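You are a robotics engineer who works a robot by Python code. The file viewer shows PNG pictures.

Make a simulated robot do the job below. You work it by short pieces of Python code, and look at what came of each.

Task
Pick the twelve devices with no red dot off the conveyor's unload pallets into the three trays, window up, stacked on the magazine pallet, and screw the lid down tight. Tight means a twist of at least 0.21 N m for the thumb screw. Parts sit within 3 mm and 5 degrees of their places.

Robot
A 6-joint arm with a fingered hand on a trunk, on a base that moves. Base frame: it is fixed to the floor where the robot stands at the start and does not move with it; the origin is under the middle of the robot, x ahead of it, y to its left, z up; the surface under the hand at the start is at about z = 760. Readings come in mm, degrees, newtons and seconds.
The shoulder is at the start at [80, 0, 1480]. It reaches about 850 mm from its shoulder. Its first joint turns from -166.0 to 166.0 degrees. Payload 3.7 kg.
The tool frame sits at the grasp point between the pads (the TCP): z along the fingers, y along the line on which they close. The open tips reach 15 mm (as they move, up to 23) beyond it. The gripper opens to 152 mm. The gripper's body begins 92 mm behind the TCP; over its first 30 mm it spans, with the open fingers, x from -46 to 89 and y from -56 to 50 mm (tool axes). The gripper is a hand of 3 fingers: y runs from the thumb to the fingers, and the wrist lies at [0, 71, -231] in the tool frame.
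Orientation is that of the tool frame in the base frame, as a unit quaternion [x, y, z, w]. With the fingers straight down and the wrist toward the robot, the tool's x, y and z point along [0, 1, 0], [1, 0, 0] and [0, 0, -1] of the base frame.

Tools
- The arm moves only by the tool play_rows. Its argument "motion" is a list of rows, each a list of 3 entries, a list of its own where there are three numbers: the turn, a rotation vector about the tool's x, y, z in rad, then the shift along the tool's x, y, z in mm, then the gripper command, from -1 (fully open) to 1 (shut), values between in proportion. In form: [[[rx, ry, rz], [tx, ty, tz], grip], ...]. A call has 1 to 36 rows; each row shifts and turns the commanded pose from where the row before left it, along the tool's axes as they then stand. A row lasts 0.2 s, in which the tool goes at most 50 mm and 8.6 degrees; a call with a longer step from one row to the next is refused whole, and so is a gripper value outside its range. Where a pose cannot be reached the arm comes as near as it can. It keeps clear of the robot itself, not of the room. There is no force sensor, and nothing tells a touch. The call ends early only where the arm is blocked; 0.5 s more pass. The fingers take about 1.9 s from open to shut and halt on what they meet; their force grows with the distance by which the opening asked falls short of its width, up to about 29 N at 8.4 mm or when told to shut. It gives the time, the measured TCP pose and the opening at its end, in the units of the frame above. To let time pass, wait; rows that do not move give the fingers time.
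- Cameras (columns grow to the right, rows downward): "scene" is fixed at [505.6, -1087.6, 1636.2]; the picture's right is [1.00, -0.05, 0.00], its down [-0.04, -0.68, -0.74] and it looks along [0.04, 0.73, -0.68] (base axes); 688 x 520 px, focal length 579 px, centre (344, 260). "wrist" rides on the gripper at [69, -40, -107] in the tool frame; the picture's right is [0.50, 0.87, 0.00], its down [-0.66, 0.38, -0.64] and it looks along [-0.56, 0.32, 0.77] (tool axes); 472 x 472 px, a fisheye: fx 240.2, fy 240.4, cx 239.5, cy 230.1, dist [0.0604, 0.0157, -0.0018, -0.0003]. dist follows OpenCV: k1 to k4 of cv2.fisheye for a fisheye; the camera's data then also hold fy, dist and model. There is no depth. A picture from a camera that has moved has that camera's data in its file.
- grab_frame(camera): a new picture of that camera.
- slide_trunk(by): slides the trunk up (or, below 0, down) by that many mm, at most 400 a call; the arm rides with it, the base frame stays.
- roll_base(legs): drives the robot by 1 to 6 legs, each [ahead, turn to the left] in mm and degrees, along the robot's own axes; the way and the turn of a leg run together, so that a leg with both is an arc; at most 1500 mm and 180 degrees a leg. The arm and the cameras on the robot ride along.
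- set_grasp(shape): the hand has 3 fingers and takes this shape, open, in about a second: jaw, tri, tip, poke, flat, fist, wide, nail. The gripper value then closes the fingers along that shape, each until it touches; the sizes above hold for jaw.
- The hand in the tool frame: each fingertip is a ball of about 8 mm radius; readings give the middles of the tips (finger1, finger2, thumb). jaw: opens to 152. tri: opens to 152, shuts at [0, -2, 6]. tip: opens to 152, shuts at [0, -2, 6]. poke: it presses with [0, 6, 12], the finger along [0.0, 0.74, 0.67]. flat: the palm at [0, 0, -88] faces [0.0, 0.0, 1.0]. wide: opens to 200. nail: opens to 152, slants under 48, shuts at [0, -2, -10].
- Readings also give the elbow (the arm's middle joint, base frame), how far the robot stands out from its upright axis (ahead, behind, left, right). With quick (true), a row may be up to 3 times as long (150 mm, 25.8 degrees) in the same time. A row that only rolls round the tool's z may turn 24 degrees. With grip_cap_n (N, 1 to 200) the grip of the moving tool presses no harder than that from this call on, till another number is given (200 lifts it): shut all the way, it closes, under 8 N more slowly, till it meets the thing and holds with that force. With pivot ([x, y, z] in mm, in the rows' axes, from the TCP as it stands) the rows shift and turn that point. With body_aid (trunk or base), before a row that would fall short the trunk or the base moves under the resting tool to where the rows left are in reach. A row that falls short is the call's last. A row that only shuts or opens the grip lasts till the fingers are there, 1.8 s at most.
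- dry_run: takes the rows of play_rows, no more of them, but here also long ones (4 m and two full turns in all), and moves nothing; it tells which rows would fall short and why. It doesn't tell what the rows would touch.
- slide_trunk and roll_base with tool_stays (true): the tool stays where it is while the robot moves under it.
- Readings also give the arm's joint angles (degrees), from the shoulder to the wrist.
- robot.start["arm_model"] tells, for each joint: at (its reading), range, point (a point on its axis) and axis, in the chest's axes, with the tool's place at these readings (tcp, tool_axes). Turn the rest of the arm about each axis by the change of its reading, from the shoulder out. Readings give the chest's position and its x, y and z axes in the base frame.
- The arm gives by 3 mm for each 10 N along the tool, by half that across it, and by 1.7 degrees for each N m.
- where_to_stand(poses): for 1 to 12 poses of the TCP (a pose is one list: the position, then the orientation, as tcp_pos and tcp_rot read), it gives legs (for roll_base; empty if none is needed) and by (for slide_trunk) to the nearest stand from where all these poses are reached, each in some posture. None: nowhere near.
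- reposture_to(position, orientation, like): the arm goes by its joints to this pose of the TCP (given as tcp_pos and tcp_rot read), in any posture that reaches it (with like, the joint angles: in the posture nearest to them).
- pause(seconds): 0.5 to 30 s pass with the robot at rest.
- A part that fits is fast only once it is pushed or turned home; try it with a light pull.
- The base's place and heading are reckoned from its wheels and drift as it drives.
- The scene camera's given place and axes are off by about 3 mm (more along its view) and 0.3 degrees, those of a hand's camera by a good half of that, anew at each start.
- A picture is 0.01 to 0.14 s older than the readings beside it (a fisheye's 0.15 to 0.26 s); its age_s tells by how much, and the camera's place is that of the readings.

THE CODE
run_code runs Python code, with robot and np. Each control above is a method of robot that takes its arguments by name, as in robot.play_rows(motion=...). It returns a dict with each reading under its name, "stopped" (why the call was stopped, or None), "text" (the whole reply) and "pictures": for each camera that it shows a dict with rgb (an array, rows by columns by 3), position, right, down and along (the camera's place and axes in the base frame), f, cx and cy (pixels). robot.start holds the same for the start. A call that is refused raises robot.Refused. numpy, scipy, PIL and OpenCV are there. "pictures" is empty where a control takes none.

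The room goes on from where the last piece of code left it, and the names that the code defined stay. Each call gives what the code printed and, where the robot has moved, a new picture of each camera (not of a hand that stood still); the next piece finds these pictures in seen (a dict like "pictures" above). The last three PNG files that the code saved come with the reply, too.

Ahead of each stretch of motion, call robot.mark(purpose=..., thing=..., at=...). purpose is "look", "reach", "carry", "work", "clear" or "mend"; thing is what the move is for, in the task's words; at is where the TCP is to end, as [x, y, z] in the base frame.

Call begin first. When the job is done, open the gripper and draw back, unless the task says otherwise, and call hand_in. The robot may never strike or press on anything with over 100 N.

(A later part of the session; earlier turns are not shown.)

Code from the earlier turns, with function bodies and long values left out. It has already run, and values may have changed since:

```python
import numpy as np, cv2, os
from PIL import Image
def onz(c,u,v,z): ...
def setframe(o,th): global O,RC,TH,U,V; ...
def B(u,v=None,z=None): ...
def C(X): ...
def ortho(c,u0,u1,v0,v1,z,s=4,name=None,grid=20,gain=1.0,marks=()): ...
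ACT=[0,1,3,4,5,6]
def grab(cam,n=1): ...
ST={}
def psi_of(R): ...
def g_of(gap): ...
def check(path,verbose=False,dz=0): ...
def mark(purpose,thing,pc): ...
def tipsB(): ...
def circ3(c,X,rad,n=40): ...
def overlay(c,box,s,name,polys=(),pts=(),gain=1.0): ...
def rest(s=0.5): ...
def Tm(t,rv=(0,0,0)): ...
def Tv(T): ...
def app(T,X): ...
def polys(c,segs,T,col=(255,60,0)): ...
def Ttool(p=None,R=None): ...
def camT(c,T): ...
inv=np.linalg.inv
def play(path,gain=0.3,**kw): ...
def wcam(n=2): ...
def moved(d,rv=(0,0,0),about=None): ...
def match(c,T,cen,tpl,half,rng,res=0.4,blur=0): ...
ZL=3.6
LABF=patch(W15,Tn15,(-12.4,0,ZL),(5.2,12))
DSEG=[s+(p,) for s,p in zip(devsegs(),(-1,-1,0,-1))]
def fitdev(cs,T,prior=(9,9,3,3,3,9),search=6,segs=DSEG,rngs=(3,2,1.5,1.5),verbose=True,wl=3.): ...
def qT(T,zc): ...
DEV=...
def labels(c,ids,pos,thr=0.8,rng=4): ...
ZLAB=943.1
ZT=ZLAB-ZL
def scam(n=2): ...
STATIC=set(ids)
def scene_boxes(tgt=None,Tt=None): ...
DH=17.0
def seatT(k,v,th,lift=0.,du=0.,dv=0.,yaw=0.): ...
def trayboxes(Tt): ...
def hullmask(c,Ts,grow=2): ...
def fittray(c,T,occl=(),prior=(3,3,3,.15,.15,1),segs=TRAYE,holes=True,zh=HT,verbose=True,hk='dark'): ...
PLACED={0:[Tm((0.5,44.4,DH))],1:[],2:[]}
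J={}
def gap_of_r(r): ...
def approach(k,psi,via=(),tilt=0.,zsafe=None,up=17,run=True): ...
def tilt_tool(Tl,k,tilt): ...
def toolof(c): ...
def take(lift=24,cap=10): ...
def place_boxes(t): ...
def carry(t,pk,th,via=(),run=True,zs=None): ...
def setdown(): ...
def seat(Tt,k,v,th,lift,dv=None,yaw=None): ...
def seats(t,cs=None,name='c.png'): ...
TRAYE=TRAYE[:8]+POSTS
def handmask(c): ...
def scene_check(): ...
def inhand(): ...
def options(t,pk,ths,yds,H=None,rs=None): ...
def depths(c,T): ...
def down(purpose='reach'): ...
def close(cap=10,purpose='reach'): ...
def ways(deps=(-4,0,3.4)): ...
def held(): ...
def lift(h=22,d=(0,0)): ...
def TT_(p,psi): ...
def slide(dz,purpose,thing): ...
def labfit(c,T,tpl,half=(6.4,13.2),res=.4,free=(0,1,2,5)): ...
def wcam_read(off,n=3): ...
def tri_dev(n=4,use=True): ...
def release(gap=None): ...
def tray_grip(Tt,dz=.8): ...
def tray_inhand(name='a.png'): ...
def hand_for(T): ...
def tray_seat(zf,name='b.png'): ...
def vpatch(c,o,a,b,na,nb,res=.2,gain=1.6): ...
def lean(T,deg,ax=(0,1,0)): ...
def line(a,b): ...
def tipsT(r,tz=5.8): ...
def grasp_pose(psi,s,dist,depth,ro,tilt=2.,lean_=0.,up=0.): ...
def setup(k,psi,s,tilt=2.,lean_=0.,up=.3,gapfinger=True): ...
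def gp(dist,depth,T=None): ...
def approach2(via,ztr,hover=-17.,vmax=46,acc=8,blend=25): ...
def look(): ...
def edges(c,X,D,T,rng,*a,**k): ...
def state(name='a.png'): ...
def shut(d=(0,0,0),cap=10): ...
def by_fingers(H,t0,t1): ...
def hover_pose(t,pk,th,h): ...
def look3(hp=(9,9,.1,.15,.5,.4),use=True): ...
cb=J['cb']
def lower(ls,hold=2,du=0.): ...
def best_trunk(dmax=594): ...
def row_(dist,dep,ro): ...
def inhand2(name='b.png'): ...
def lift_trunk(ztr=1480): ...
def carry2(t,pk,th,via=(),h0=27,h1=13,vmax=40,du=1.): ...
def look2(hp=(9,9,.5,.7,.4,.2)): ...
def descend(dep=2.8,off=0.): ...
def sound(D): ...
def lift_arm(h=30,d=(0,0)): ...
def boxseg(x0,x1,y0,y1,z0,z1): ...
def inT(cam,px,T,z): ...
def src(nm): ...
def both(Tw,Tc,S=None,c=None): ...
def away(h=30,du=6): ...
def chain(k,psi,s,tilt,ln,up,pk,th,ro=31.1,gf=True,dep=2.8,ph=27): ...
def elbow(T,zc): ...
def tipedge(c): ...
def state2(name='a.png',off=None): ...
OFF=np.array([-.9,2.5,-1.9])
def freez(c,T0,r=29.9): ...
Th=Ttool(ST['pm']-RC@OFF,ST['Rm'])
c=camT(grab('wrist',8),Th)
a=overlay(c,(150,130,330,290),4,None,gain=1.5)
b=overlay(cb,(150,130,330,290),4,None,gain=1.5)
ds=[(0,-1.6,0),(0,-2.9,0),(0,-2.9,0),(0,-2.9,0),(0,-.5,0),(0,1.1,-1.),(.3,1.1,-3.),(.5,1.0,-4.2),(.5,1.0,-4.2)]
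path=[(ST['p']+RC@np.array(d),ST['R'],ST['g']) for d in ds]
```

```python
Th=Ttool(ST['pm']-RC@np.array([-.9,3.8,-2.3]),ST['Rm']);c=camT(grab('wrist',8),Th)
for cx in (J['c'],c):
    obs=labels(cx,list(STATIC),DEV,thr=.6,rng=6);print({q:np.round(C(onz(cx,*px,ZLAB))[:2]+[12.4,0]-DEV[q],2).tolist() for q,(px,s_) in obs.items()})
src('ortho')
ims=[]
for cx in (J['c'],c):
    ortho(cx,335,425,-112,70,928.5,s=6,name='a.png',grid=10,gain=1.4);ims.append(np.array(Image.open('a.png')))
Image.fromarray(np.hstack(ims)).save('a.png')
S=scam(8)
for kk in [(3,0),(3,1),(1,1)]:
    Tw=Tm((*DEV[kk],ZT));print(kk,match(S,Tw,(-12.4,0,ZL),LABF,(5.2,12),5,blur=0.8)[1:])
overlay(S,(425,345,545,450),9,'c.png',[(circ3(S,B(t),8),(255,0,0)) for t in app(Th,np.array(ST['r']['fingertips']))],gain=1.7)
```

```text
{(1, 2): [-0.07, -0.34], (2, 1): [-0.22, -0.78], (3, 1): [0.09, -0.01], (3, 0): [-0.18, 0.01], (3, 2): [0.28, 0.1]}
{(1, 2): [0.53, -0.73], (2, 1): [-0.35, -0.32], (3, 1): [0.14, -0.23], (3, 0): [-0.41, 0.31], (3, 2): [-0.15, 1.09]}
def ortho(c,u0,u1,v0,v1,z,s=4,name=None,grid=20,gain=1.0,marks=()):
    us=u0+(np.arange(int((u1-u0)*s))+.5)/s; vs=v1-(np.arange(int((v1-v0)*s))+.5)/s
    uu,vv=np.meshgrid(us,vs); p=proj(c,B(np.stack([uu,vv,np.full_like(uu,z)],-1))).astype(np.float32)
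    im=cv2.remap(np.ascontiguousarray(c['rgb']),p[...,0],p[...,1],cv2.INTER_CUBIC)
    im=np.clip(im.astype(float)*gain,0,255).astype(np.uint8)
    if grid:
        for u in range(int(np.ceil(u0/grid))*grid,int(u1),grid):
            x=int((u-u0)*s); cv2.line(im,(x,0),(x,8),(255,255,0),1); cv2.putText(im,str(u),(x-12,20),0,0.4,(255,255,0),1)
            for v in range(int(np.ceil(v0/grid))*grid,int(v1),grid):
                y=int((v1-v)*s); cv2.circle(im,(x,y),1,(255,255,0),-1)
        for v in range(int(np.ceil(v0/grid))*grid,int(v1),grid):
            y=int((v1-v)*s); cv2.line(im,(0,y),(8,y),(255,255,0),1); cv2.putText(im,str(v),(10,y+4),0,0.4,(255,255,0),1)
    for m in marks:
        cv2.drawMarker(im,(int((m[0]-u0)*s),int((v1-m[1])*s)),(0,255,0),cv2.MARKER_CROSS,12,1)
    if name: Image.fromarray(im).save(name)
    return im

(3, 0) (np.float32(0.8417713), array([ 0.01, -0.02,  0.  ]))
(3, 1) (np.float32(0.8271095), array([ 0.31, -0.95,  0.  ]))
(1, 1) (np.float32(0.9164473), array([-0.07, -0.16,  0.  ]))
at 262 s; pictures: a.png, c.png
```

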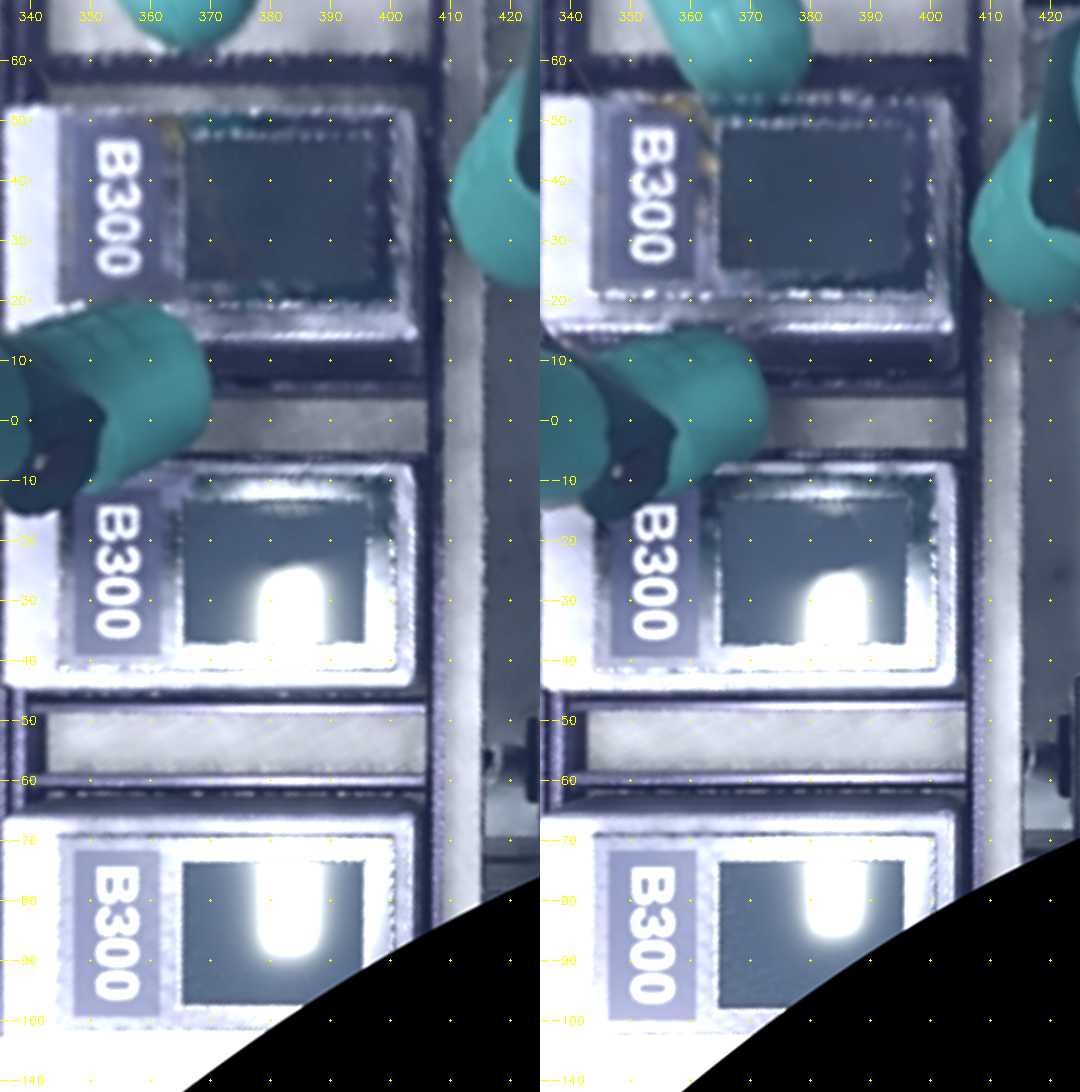

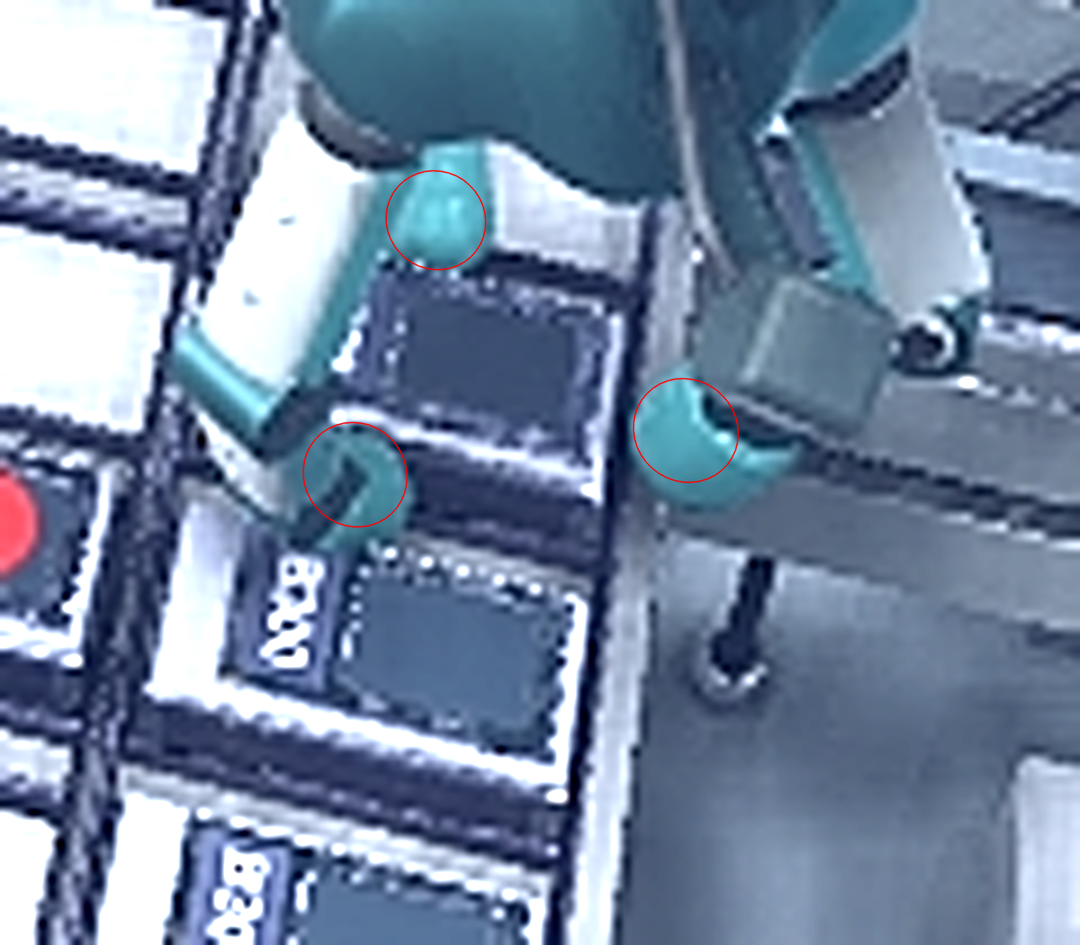

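```python
OFF=np.array([-.9,3.8,-2.3])
a=C(tipsB()[0])
Ts=[moved(np.array([0,0,1.5]),(-.2,0,-2.5),a),moved(np.array([0,0,1.]),(-.4,0,-6),a),moved(np.array([0,0,-1.2]),(-.4,0,-6),a),moved(np.array([0,0,-1.2]),(-.4,0,-6),a)]
path=[(B(T[:3,3]),RC@T[:3,:3],ST['g']) for T in Ts];print(check(path),qT(Ts[-1],ST['cp'][2]))
mark('reach','device',C(path[-1][0]));play(path,gain=0);D=state2()
```

```text
[7, -99, -99, -99] (None, np.float64(607.5328170904983))
t 263.3  tcp [385.89  27.14 942.9 ] est [388.34  23.63 940.45] psi 168.3 tilt [ 2.88 -1.58] gap 46.3 r [30.3 31.7 30.8] tz [5.7 6.  6. ] chest 1203.1
  err [-2.45  3.51  2.45]
  labels {(1, 2): [-2.0, -1.8], (2, 1): [-1.7, -1.7], (3, 0): [-0.9, -1.3]}
  n 31 med 0.62 {0: -0.7, 1: -0.9, 2: -0.6, 3: -0.1} labels 2
  hand off [-1.55 -0.29  4.75] device moved [-1.6   0.26  0.01  0.01  0.   -0.88] 
  tips [[-4.2, -26.8, -0.4], [5.2, 26.4, -1.6], [45.8, -8.6, 1.4]]
  neighbour moved [-0.81 -1.44] yaw 0.3
at 263 s; pictures: scene, wrist, a.png
```

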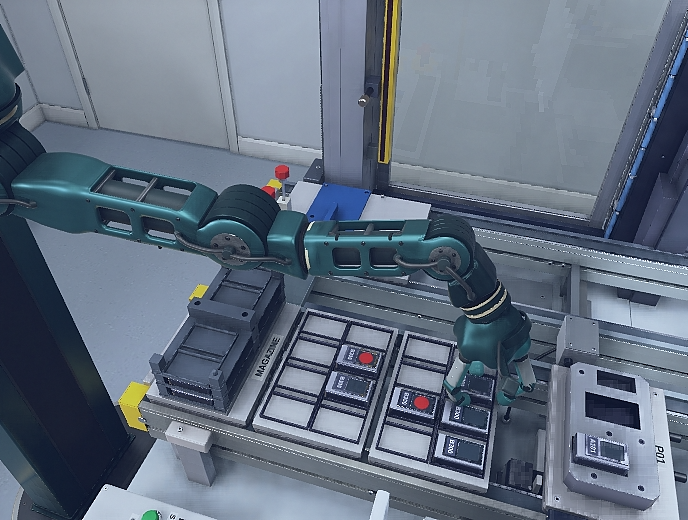

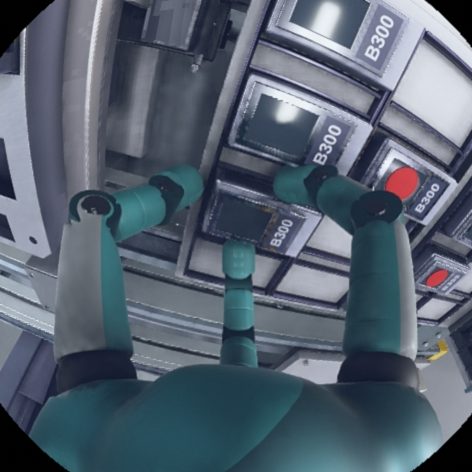

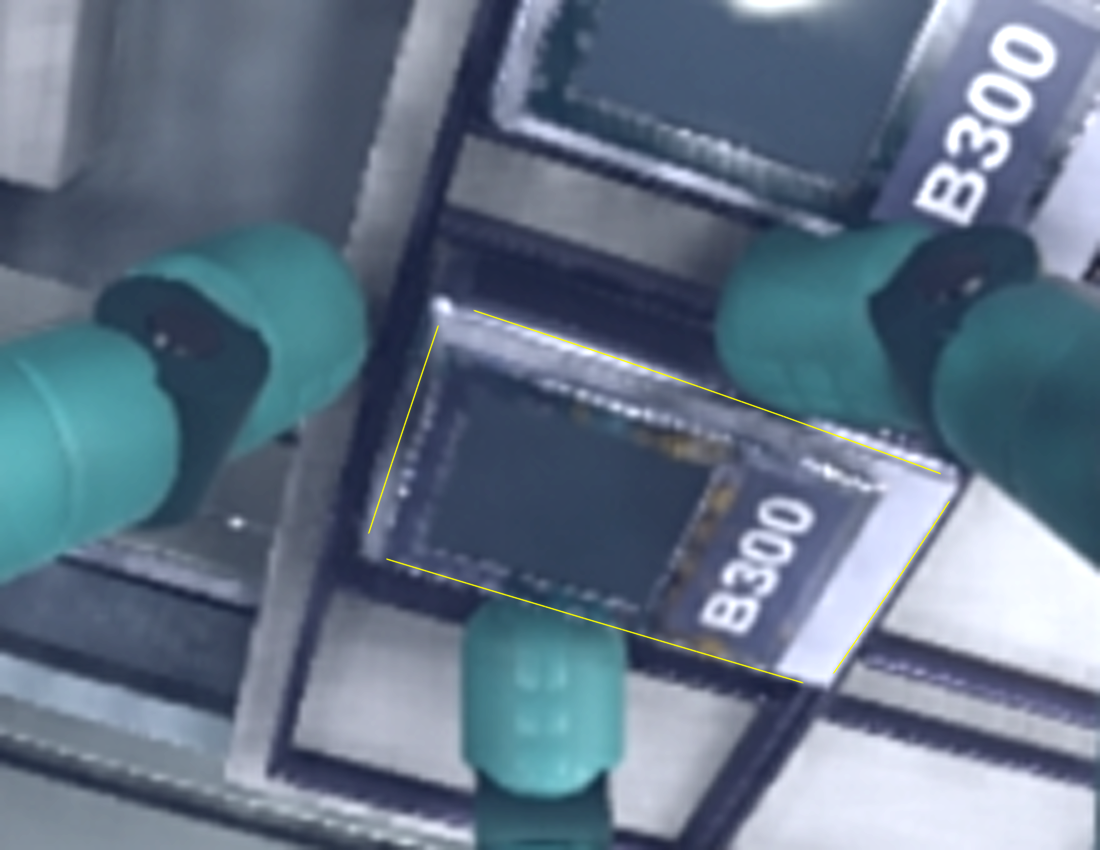

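```python
gc=g_of(34.5);T1=moved(np.array([-1.5,0,.8]))
path=[(B(T1[:3,3]),ST['R'],gc)]*3
mark('reach','device',T1[:3,3]);play(path,gain=0,grip_cap_n=10)
OFF=np.array([-2.,2.4,-2.3]);D=state2();print(ST['r']['joint angles'])
```

```text
t 264.1  tcp [385.1   27.28 943.  ] est [386.84  23.63 941.25] psi 168.5 tilt [ 2.88 -1.57] gap 41.7 r [30.3 30.4 24. ] tz [5.7 5.8 4.6] chest 1204.2
  err [-1.74  3.65  1.75]
  labels {(1, 2): [-0.7, 0.4], (2, 1): [-0.0, 0.7], (3, 0): [0.8, 1.3]}
  n 28 med 0.45 {0: -0.5, 1: -0.6, 2: -0.1, 3: -0.1} labels 2
  hand off [0.26 1.25 4.05] device moved [-0.35  1.64  0.01  0.01  0.01 -1.07] 
  tips [[-5.0, -26.7, -0.3], [4.6, 25.3, -1.3], [37.9, -7.9, 2.5]]
  neighbour moved [0.79 1.06] yaw 0.4
[-7.7, 74.9, 0.0, 27.2, -14.1, -61.1, -161.0]
at 264 s; pictures: scene, wrist, a.png
```

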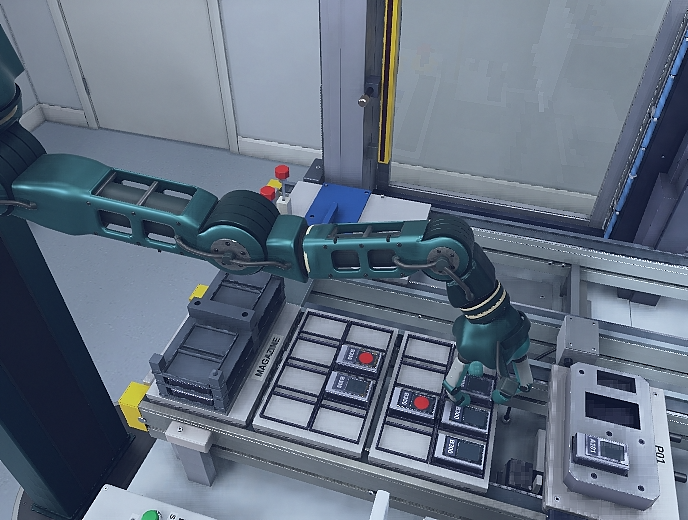

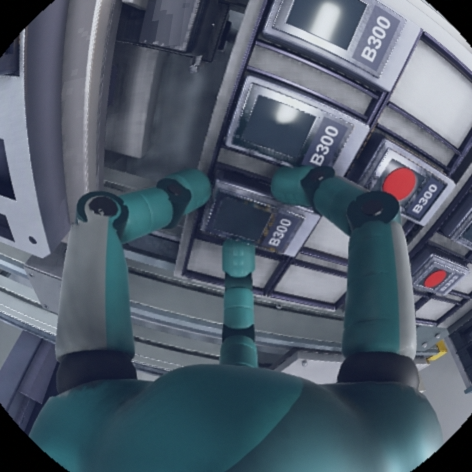

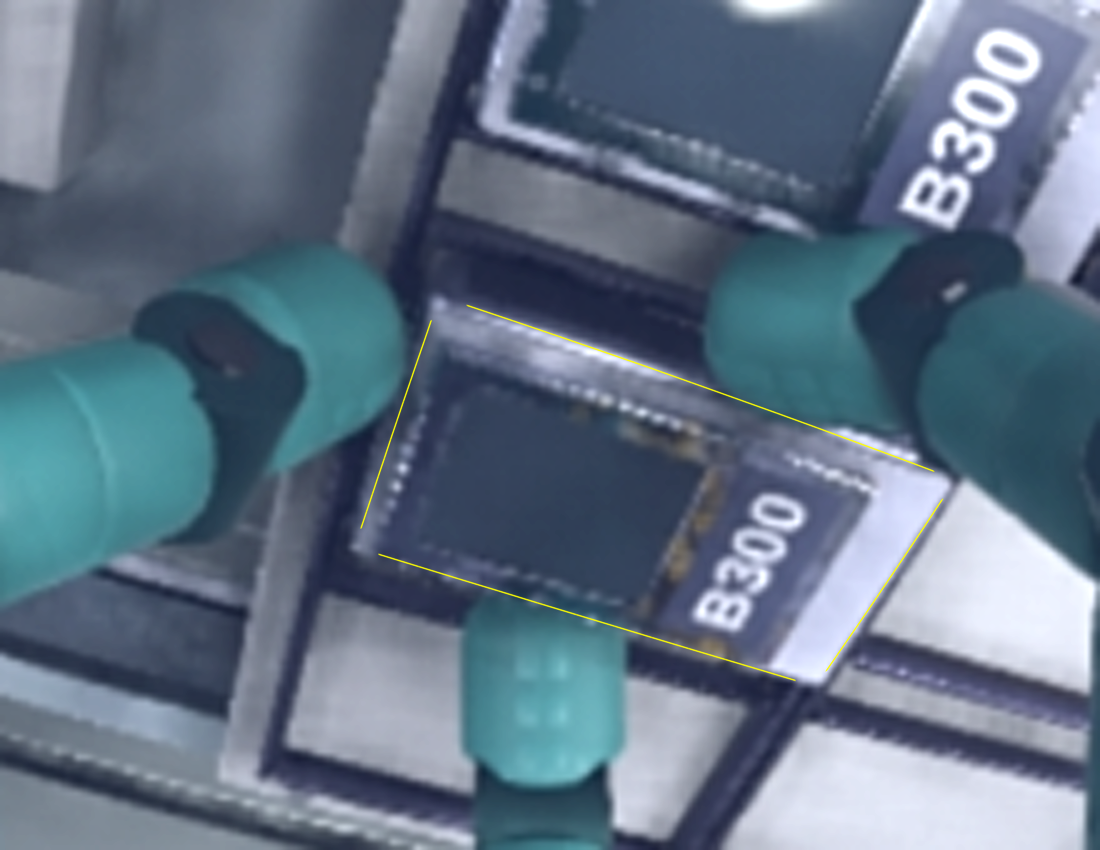

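```python
ds=[(-.5,0,2.),(-1,0,3.6),(-1.2,0,4.8),(-1.2,0,4.8),(-1.2,0,4.8)]
path=[(ST['p']+RC@np.array(d),ST['R'],ST['g']) for d in ds]
mark('carry','device',C(path[-1][0]));play(path,gain=0);c_before=J['cb'];D=state2()
freez(J['cb'],J['Td'])
a=overlay(c_before,(150,130,330,290),4,None,gain=1.5);b=overlay(J['cb'],(150,130,330,290),4,None,gain=1.5);Image.fromarray(np.hstack([a,b])).save('a.png')
```

```text
t 265.2  tcp [385.1   27.28 943.2 ] est [385.64  23.63 946.05] psi 168.3 tilt [ 2.79 -1.5 ] gap 42.7 r [30.3 30.4 23.4] tz [5.7 5.8 3.9] chest 1204.1
  err [-0.54  3.65 -2.85]
  labels {(1, 2): [-1.0, 1.3], (2, 1): [-0.4, 1.1], (3, 0): [0.4, 1.4]}
  n 30 med 0.50 {0: -0.1, 1: -1.4, 2: -0.3, 3: 0.4} labels 2
  hand off [ 1.46  1.25 -0.55] device moved [-1.06  2.29  0.01  0.01  0.01 -1.  ] 
  tips [[-4.4, -27.2, -0.1], [5.4, 24.7, -1.0], [38.0, -8.6, 3.3]]
  neighbour moved [0.56 1.17] yaw 0.3
  n 31 med 0.63 {0: -0.4, 1: 0.1, 2: -0.8, 3: 0.9} labels 2
  n 30 med 0.60 {0: -0.4, 1: 0.1, 2: -0.8, 3: 0.8} labels 2
    [373.72  27.28 942.62   0.02  -0.     0.03] tips [[-6.2, -24.9, -3.0], [4.3, 25.8, -3.8], [42.9, -8.6, -1.0]]
at 265 s; pictures: scene, wrist, a.png
```

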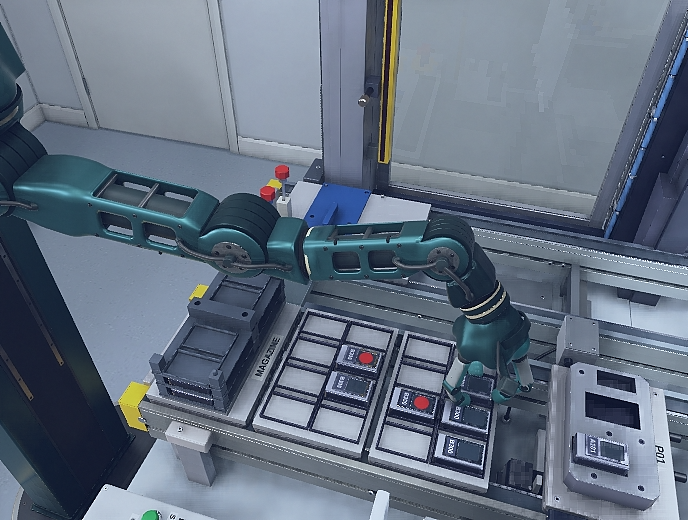

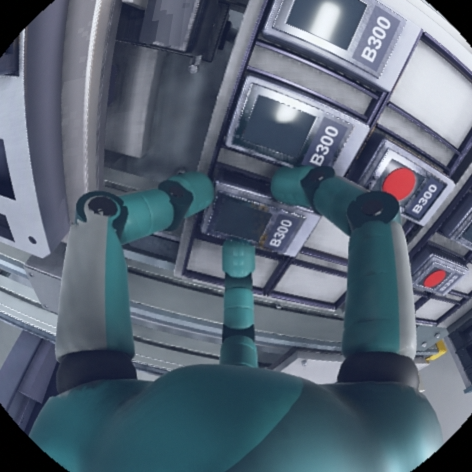

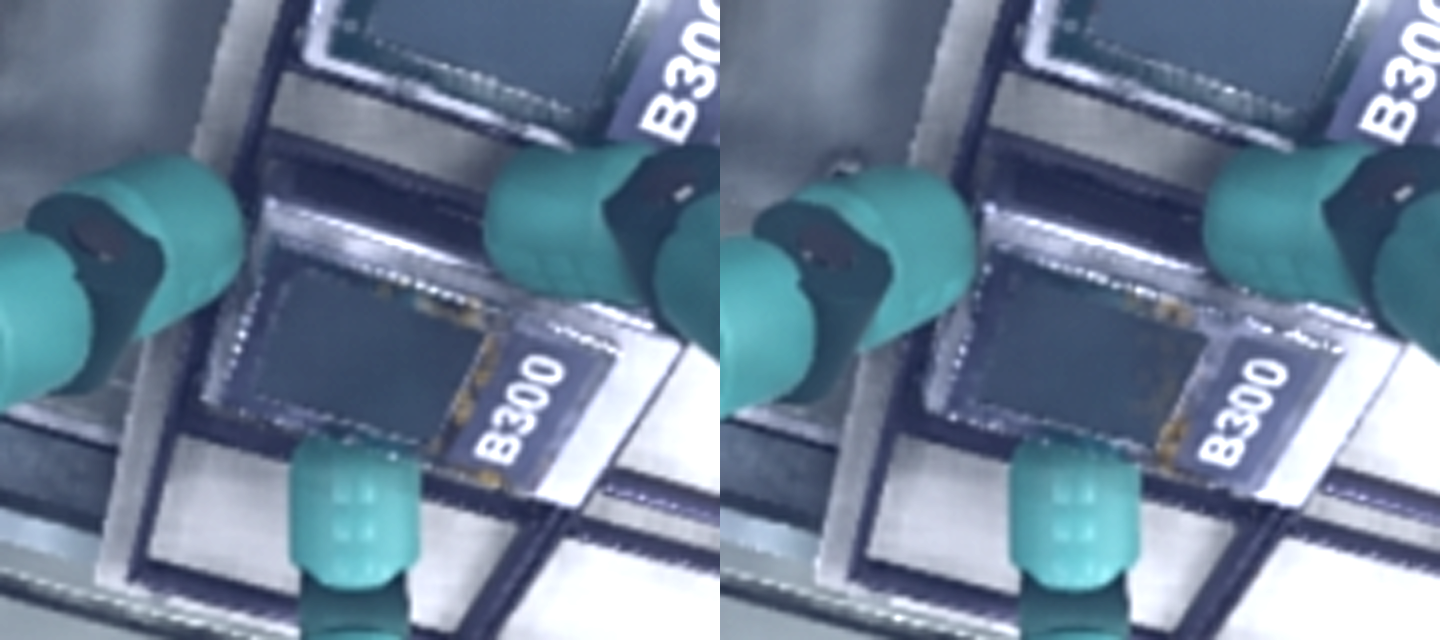

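```python
slide(6,'carry','device');rest();c_before=J['cb'];D=state2()
freez(J['cb'],J['Td'])
a=overlay(c_before,(150,130,330,290),4,None,gain=1.5);b=overlay(J['cb'],(150,130,330,290),4,None,gain=1.5);Image.fromarray(np.hstack([a,b])).save('a.png')
```

```text
t 266.0  tcp [382.01  26.69 950.3 ] est [385.64  23.63 944.55] psi 168.3 tilt [ 2.85 -1.25] gap 42.0 r [28.  29.2 23.4] tz [4.7 5.9 3.9] chest 1202.6
t 266.5  tcp [382.39  26.82 950.  ] est [385.64  23.63 944.55] psi 168.2 tilt [ 2.76 -1.18] gap 41.7 r [28.  29.2 23.4] tz [4.7 5.9 3.9] chest 1202.5
  labels {(1, 2): [-2.3, -0.0], (2, 1): [-1.6, -0.2], (3, 0): [-0.9, 0.2]}
  n 24 med 0.92 {0: -0.6, 1: -1.1, 2: -0.3, 3: -1.0} labels 2
  hand off [-1.25  0.79  7.75] device moved [-7.27  6.22  0.02  0.02  0.01 -2.57] 
  tips [[1.2, -29.6, 7.6], [8.6, 19.4, 5.9], [41.9, -11.8, 10.1]]
  neighbour moved [-0.7  -0.04] yaw 0.3
  n 22 med 0.35 {0: -0.1, 2: -0.1, 3: 0.2} labels 2
  n 29 med 0.62 {0: -0.1, 1: -0.3, 2: -0.0, 3: 0.6} labels 2
    [370.03  27.58 948.43   0.02   0.01  -1.31] tips [[-4.7, -25.7, -2.1], [4.8, 25.2, -2.7], [44.1, -8.4, -0.1]]
at 266 s; pictures: scene, wrist, a.png
```

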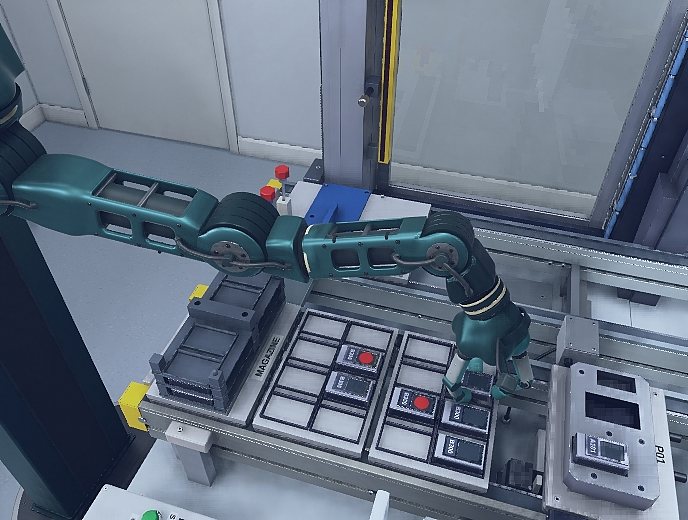

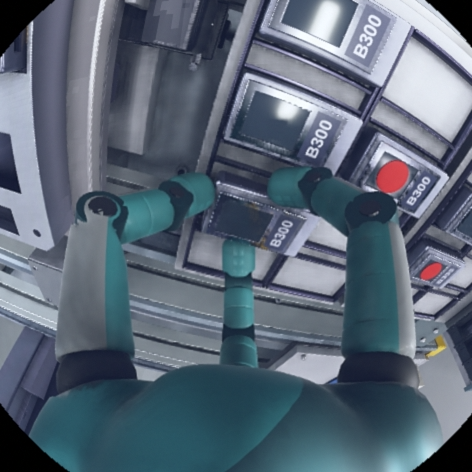

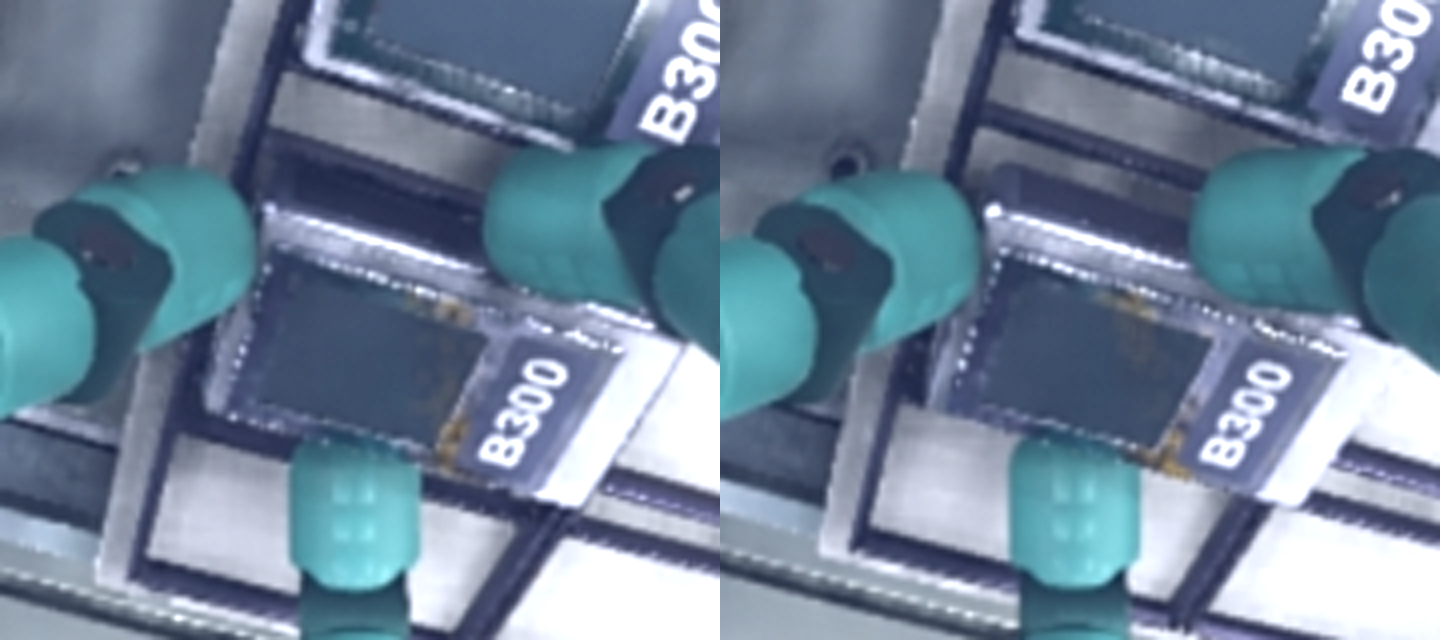

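```python
ST['p']=ST['pm']-RC@OFF;ST['R']=ST['Rm'].copy()
c=wcam(6);T=fitdev([c],Tm((370.4,27.6,947.9),(0,0,-1)),prior=(9,9,1,1,1,1));print(Tv(T));J['H']=inv(Ttool())@T;J['cb']=c
print(app(inv(J['H']),np.array(ST['r']['fingertips'])).round(1))
DEV[(3,1)]=np.array([373.1,-27.7]);J['nbT']=Tm((*DEV[(3,1)],ZT))
for zc in (1400,1420,1440,1478):
    print(zc,[np.round(qT(hover_pose(2,'A',7.5,h),zc)[0][ACT]).tolist() for h in (0,27)])
lift_trunk(1425);print(ST['r']['trunk travel left (down, up)'])
```

```text
n 28 med 0.26 {0: -0.3, 1: -0.3, 2: -0.0, 3: 0.2} labels 2
[370.04  27.52 948.57  -0.    -1.18  -1.64]
[[ -3.5 -24.1  -1.4]
 [  4.9  24.7  -3.3]
 [ 37.6  -7.3   0.3]]
1400 [[-26.0, 4.0, 135.0, -29.0, -102.0, -164.0], [-26.0, 7.0, 138.0, -30.0, -108.0, -168.0]]
1420 [[-26.0, 1.0, 132.0, -29.0, -98.0, -162.0], [-26.0, 5.0, 136.0, -29.0, -104.0, -165.0]]
1440 [[-26.0, -1.0, 130.0, -29.0, -94.0, -159.0], [-26.0, 2.0, 133.0, -29.0, -99.0, -163.0]]
1478 [[-26.0, -4.0, 124.0, -29.0, -86.0, -155.0], [-26.0, -2.0, 128.0, -29.0, -91.0, -158.0]]
t 270.2  tcp [ 384.59   28.69 1172.3 ] est [ 384.39   24.42 1175.5 ] psi 168.2 tilt [ 2.85 -1.26] gap 41.3 r [28.  29.2 22.7] tz [4.7 5.9 4.2] chest 1425.7
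t 270.7  tcp [ 383.16   27.63 1172.8 ] est [ 384.39   24.42 1175.5 ] psi 168.2 tilt [ 2.85 -1.26] gap 41.3 r [26.8 29.2 22.7] tz [4.8 5.9 4.2] chest 1425.7
  n 32 med 0.32 {0: -0.3, 1: 0.6, 2: -0.1, 3: 0.2} labels 2
  change in hand [-0.78 -0.42 -0.03  0.17 -0.8  -0.53] 
  tips in device frame [[-2.0, -23.3, -1.2], [4.9, 24.8, -3.4], [37.2, -6.6, -0.5]] device tilt [ 0.26 -1.98 -2.17]
[-790.0, 50.0]
at 271 s; pictures: scene, wrist, b.png
```

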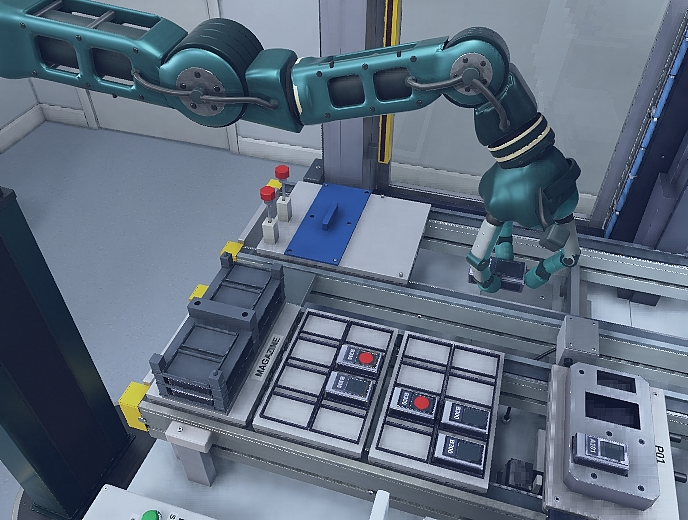

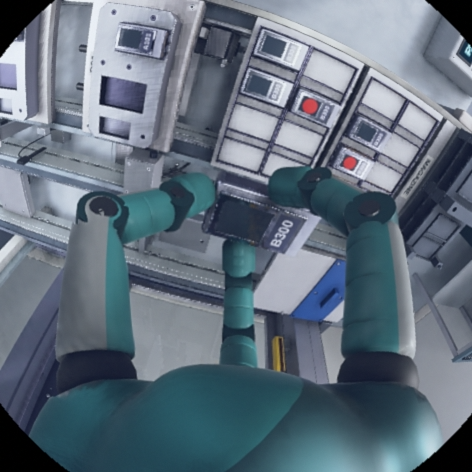

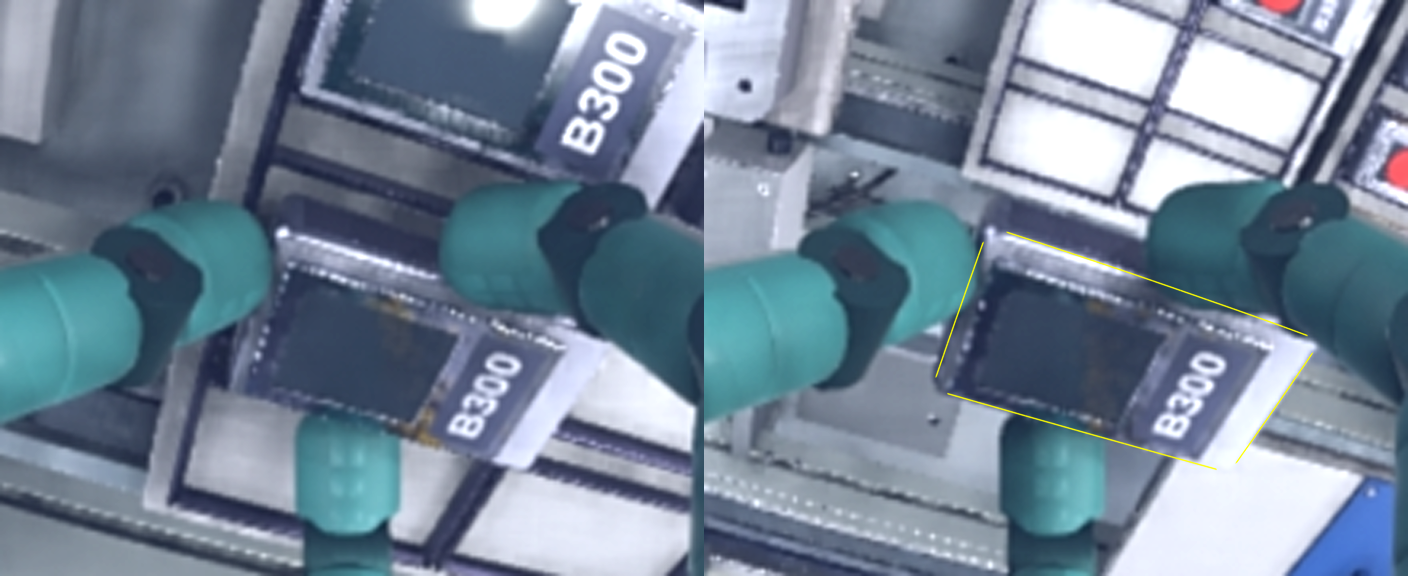

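```python
ST['p']=ST['pm']-RC@[-.5,2.4,-2.3];ST['R']=ST['Rm'].copy()
J.update(yaw=0.,dv=.4);options(2,'A',(5,6.5,8),[(0,.4),(0,1.)],rs=[29.5,29.8,25])
carry2(2,'A',7.,(),27,13,vmax=44,du=1.)
```

```text
th 5 yaw 0 dv 0.4 [{'bar': -0.7}, {'rim': 1.5}, {}] open [{'bar': -1.5}, {'rim': 1.3}, {}]
  th 5 yaw 0 dv 1.0 [{'bar': -0.1}, {'rim': 1.4}, {}] open [{'bar': -1.0}, {'rim': 1.2}, {}]
  th 6.5 yaw 0 dv 0.4 [{'bar': 0.4}, {'rim': 1.2}, {}] open [{'bar': -0.5}, {'floor': 4.4, 'rim': 1.0}, {}]
  th 6.5 yaw 0 dv 1.0 [{'bar': 0.9}, {'rim': 1.1}, {}] open [{'bar': 0.1}, {'floor': 4.4, 'rim': 0.9}, {}]
  th 8 yaw 0 dv 0.4 [{'bar': 1.4}, {'floor': 4.3, 'rim': 0.9}, {}] open [{'bar': 0.5}, {'floor': 4.2, 'rim': 0.7}, {}]
  th 8 yaw 0 dv 1.0 [{'bar': 1.9}, {'floor': 4.3, 'rim': 0.9}, {}] open [{'bar': 1.1}, {'floor': 4.2, 'rim': 0.7}, {}]
margins [9, 8, 7, 5, 4, 3, 3, 3, 3, 4, 5, 6, 8, 8]
t 274.1  tcp [  15.55   45.59 1021.3 ] est [  15.74   45.56 1024.13] psi 170.7 tilt [ 0.91 -8.04] gap 41.9 r [27.9 29.2 22.9] tz [4.9 5.9 2.9] chest 1425.7
  err [-0.19  0.03 -2.83]
t 274.6  tcp [  15.45   45.55 1021.2 ] est [  15.74   45.56 1024.13] psi 170.7 tilt [ 0.82 -7.96] gap 41.8 r [27.9 29.2 22.9] tz [4.9 5.9 2.9] chest 1425.7
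  n 31 med 0.50 {0: -1.1, 1: 0.6, 2: -0.1, 3: 0.1} labels 2
  tray n 115 med 0.13 {0: -0.1, 1: -0.5, 2: 0.1, 3: -0.0, 4: -0.0, 5: -0.0, 6: 1.1, 7: -0.9} holes [array([-0.8, -0.6]), array([-0.2, -0.4])] -> [ -0.18   0.67 989.55  -0.38  -0.04   0.04]
  start [  1.26   2.52 989.41  -0.38  -0.04  -0.19] change in hand [ 0.43  0.42  0.05  0.02 -0.08 -0.15] 
  device in tray [ 0.93 46.94 31.28 -6.46 -0.05 -0.18] seat [ 0.   46.6  19.04 -7.    0.    0.  ]
  bottom corners [[-30.1, -16.6, 16.4], [-30.0, 18.8, 12.3], [31.9, -16.8, 16.4], [32.0, 18.6, 12.4]]
  tips in tray [[-2.2, 23.0, 32.7], [6.0, 70.9, 25.1], [38.7, 41.2, 32.7]]
  scene score 0.88 [ 0.29 -2.28] along ray 5.92 left [0.44 0.08]
  device in tray [-1.3  49.52 26.44 -6.46 -0.05 -0.18] bottom corners [[-32.3, -14.0, 11.5], [-32.2, 21.4, 7.5], [29.7, -14.2, 11.6], [29.8, 21.2, 7.6]] tips in device [[-0.8, -27.1, 3.2], [7.2, 21.4, 1.1], [40.0, -8.9, 5.3]]
at 275 s; pictures: scene, wrist, c.png
```

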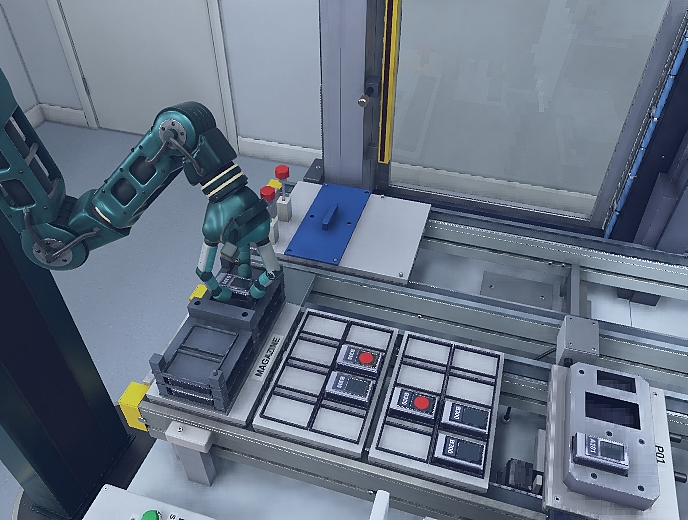

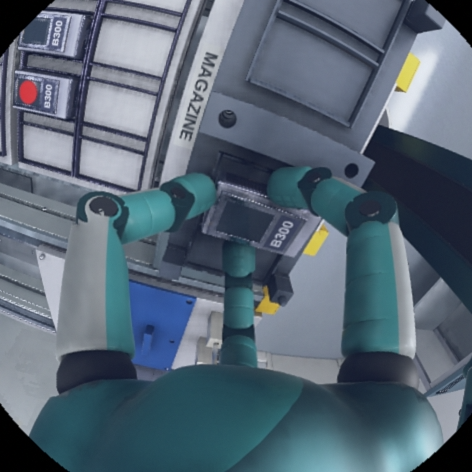

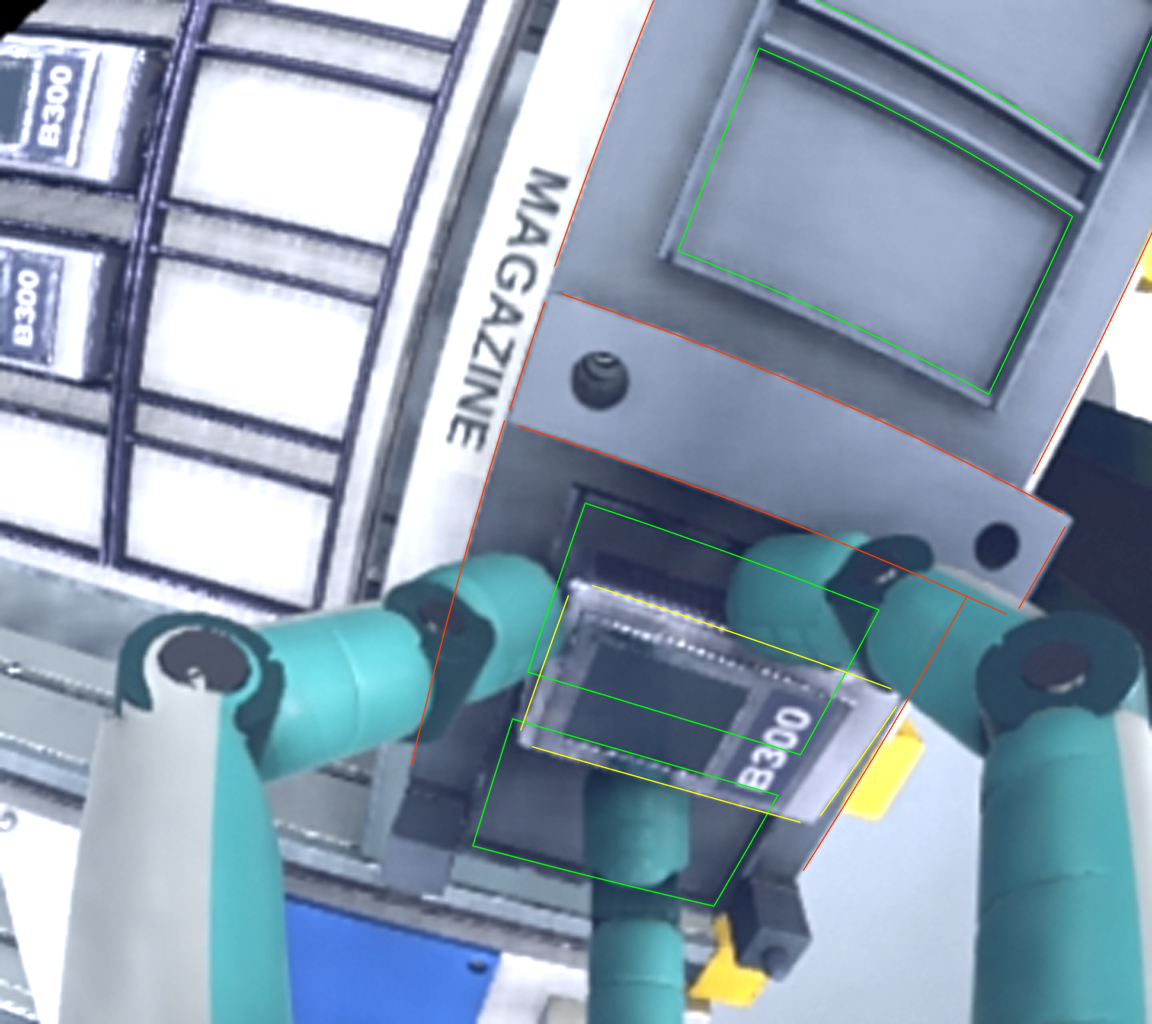

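```python
def ray_dir():
    Td=Ttool()@J['H'];c=wcam(1);r=app(Td,(-12.4,0,ZL))-C(np.array(c['position']));return r/np.linalg.norm(r)
def along(s):
    Td=Tm(ray_dir()*s)@Ttool()@J['H'];J['H']=inv(Ttool())@Td;J['rel']=inv(J['Tt'])@Td
    print('  device in tray',Tv(J['rel']),'tips in device',app(inv(J['H']),np.array(ST['r']['fingertips'])).round(1).tolist())
along(-5.92+2.8)
J['th']=6.8
d=lower((9,1.2),du=0.)
```

```text
device in tray [-0.13 48.16 28.99 -6.46 -0.05 -0.18] tips in device [[-2.0, -25.4, 0.9], [6.1, 23.1, -1.3], [38.9, -7.3, 2.9]]
margins [8, 8, 8, 9, 9, 9]
t 276.4  tcp [  16.33   46.08 1012.5 ] est [  15.89   43.96 1015.34] psi 170.7 tilt [ 1.03 -8.59] gap 41.9 r [27.9 29.2 22.9] tz [4.9 5.9 2.9] chest 1425.7
  err [ 0.44  2.12 -2.84]
  n 31 med 0.50 {0: -1.1, 1: -0.7, 2: 0.0, 3: -0.2} labels 2
  tray n 124 med 0.24 {0: 0.1, 1: -0.5, 2: -0.0, 3: 0.2, 4: -0.2, 5: 0.1, 6: 1.3, 7: -0.5} holes [array([-0.3, -0.7])] -> [ -0.27   0.11 989.29  -0.09   0.25   0.11]
  start [  0.6    0.51 989.17  -0.09   0.25   0.08] change in hand [-0.04 -0.16  0.    0.49  0.13 -0.42] 
  device in tray [ 0.   47.04 20.24 -6.6  -0.18 -0.52] seat [ 0.   46.54 18.99 -6.8   0.    0.  ]
  bottom corners [[-31.1, -16.3, 5.3], [-30.8, 19.0, 1.2], [30.9, -16.9, 5.5], [31.2, 18.5, 1.4]]
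  tips in tray [[-2.0, 22.1, 24.2], [6.2, 69.9, 16.1], [38.9, 40.3, 24.2]]
  scene score 0.86 [ 0.14 -1.05] along ray 2.13 left [0.26 0.05]
  off seat [ 0.    0.5   1.25  0.2  -0.18 -0.52]
at 276 s; pictures: scene, wrist, c.png
```

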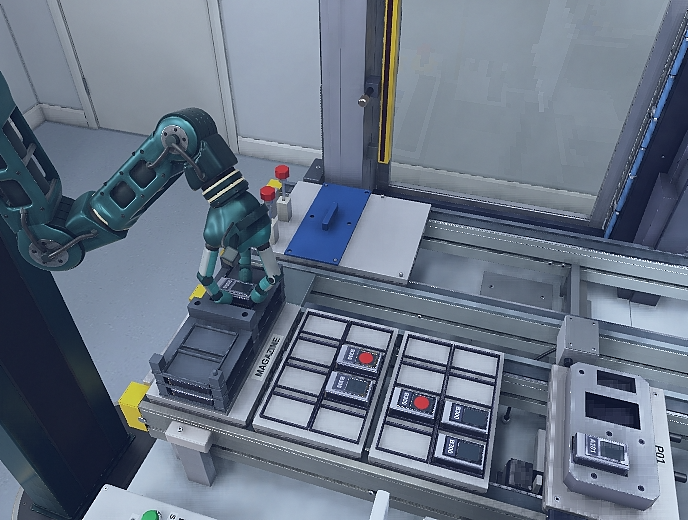

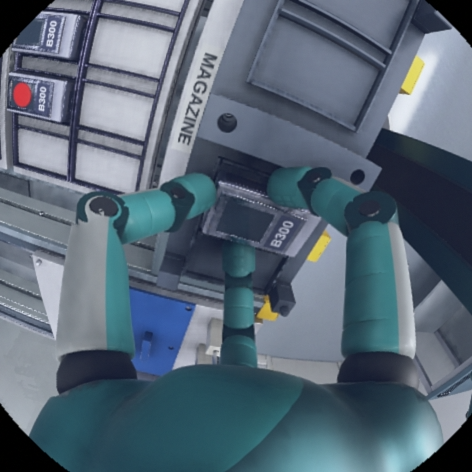

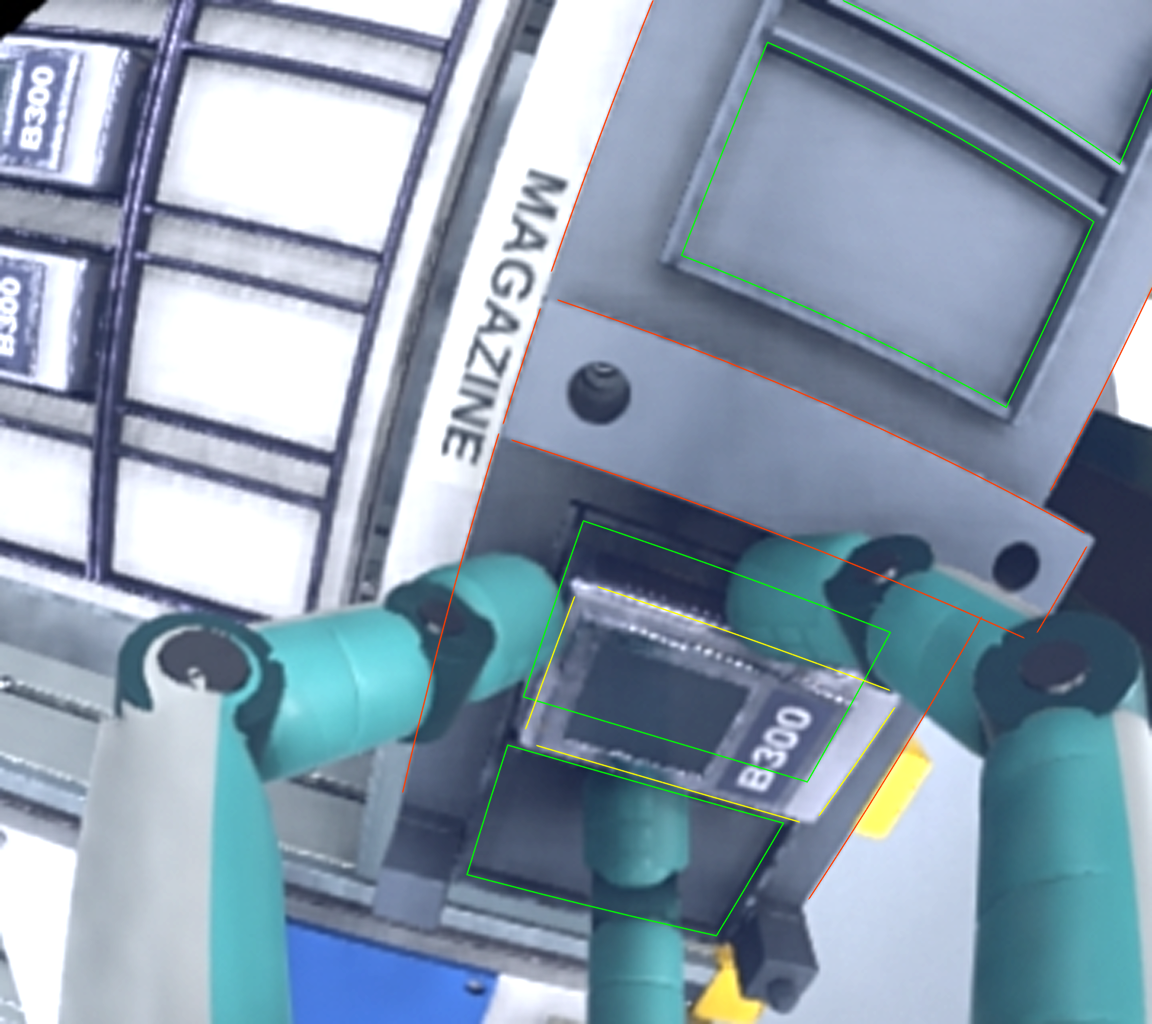

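```python
def release2(gap=49.5,d=(0,0,0)):
    p1=ST['p']+RC@np.array(d,float);g=g_of(gap);path=[(ST['p'],ST['R'],(g+ST['g'])/2),(p1,ST['R'],g),(p1,ST['R'],g),(p1,ST['R'],g)]
    mark('clear','device',C(p1));play(path,gain=0)
    c=wcam(3);Td=fitdev([c],J['Tt']@Tm((0,J['v'],DH)),prior=(9,9,.05,.05,.05,3),search=3)
    Tt=fittray(c,J['Tt'],[Td]+[J['Tt']@T for T in PLACED[J['t']]],prior=(2,2,2,.25,.25,.5),verbose=False)
    Td=fitdev([c],Tt@Tm((0,J['v'],DH)),prior=(9,9,.05,.05,.05,3),search=3,verbose=False);J['rel']=inv(Tt)@Td
    print('  if flat',Tv(J['rel']),'tray',Tv(Tt));scene_check()
    overlay(c,(100,80,380,320),4,'c.png',polys(c,TRAYE,Tt)+polys(c,DSEG,Td,(255,255,0)),gain=1.4)
release2(49.5,(0,.9,0))
S=scam(5);overlay(S,(140,225,310,430),5.5,'b.png',gain=1.6)
```

```text
t 278.4  tcp [  16.13   47.5  1012.  ] est [  15.89   44.86 1015.34] psi 170.7 tilt [ 1.03 -8.59] gap 48.2 r [30.1 31.5 26.3] tz [4.9 6.5 2.6] chest 1425.8
  err [ 0.24  2.64 -3.34]
  n 39 med 0.38 {0: -0.6, 1: -0.3, 2: 0.0, 3: -0.4} labels 2
  if flat [ 0.6  44.21 17.    0.    0.01 -0.77] tray [ -0.48   0.27 989.89  -0.39   0.15   0.18]
  scene check 0.8741473 [ 0.3 -1.7  0. ]
at 278 s; pictures: scene, wrist, c.png, b.png
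```

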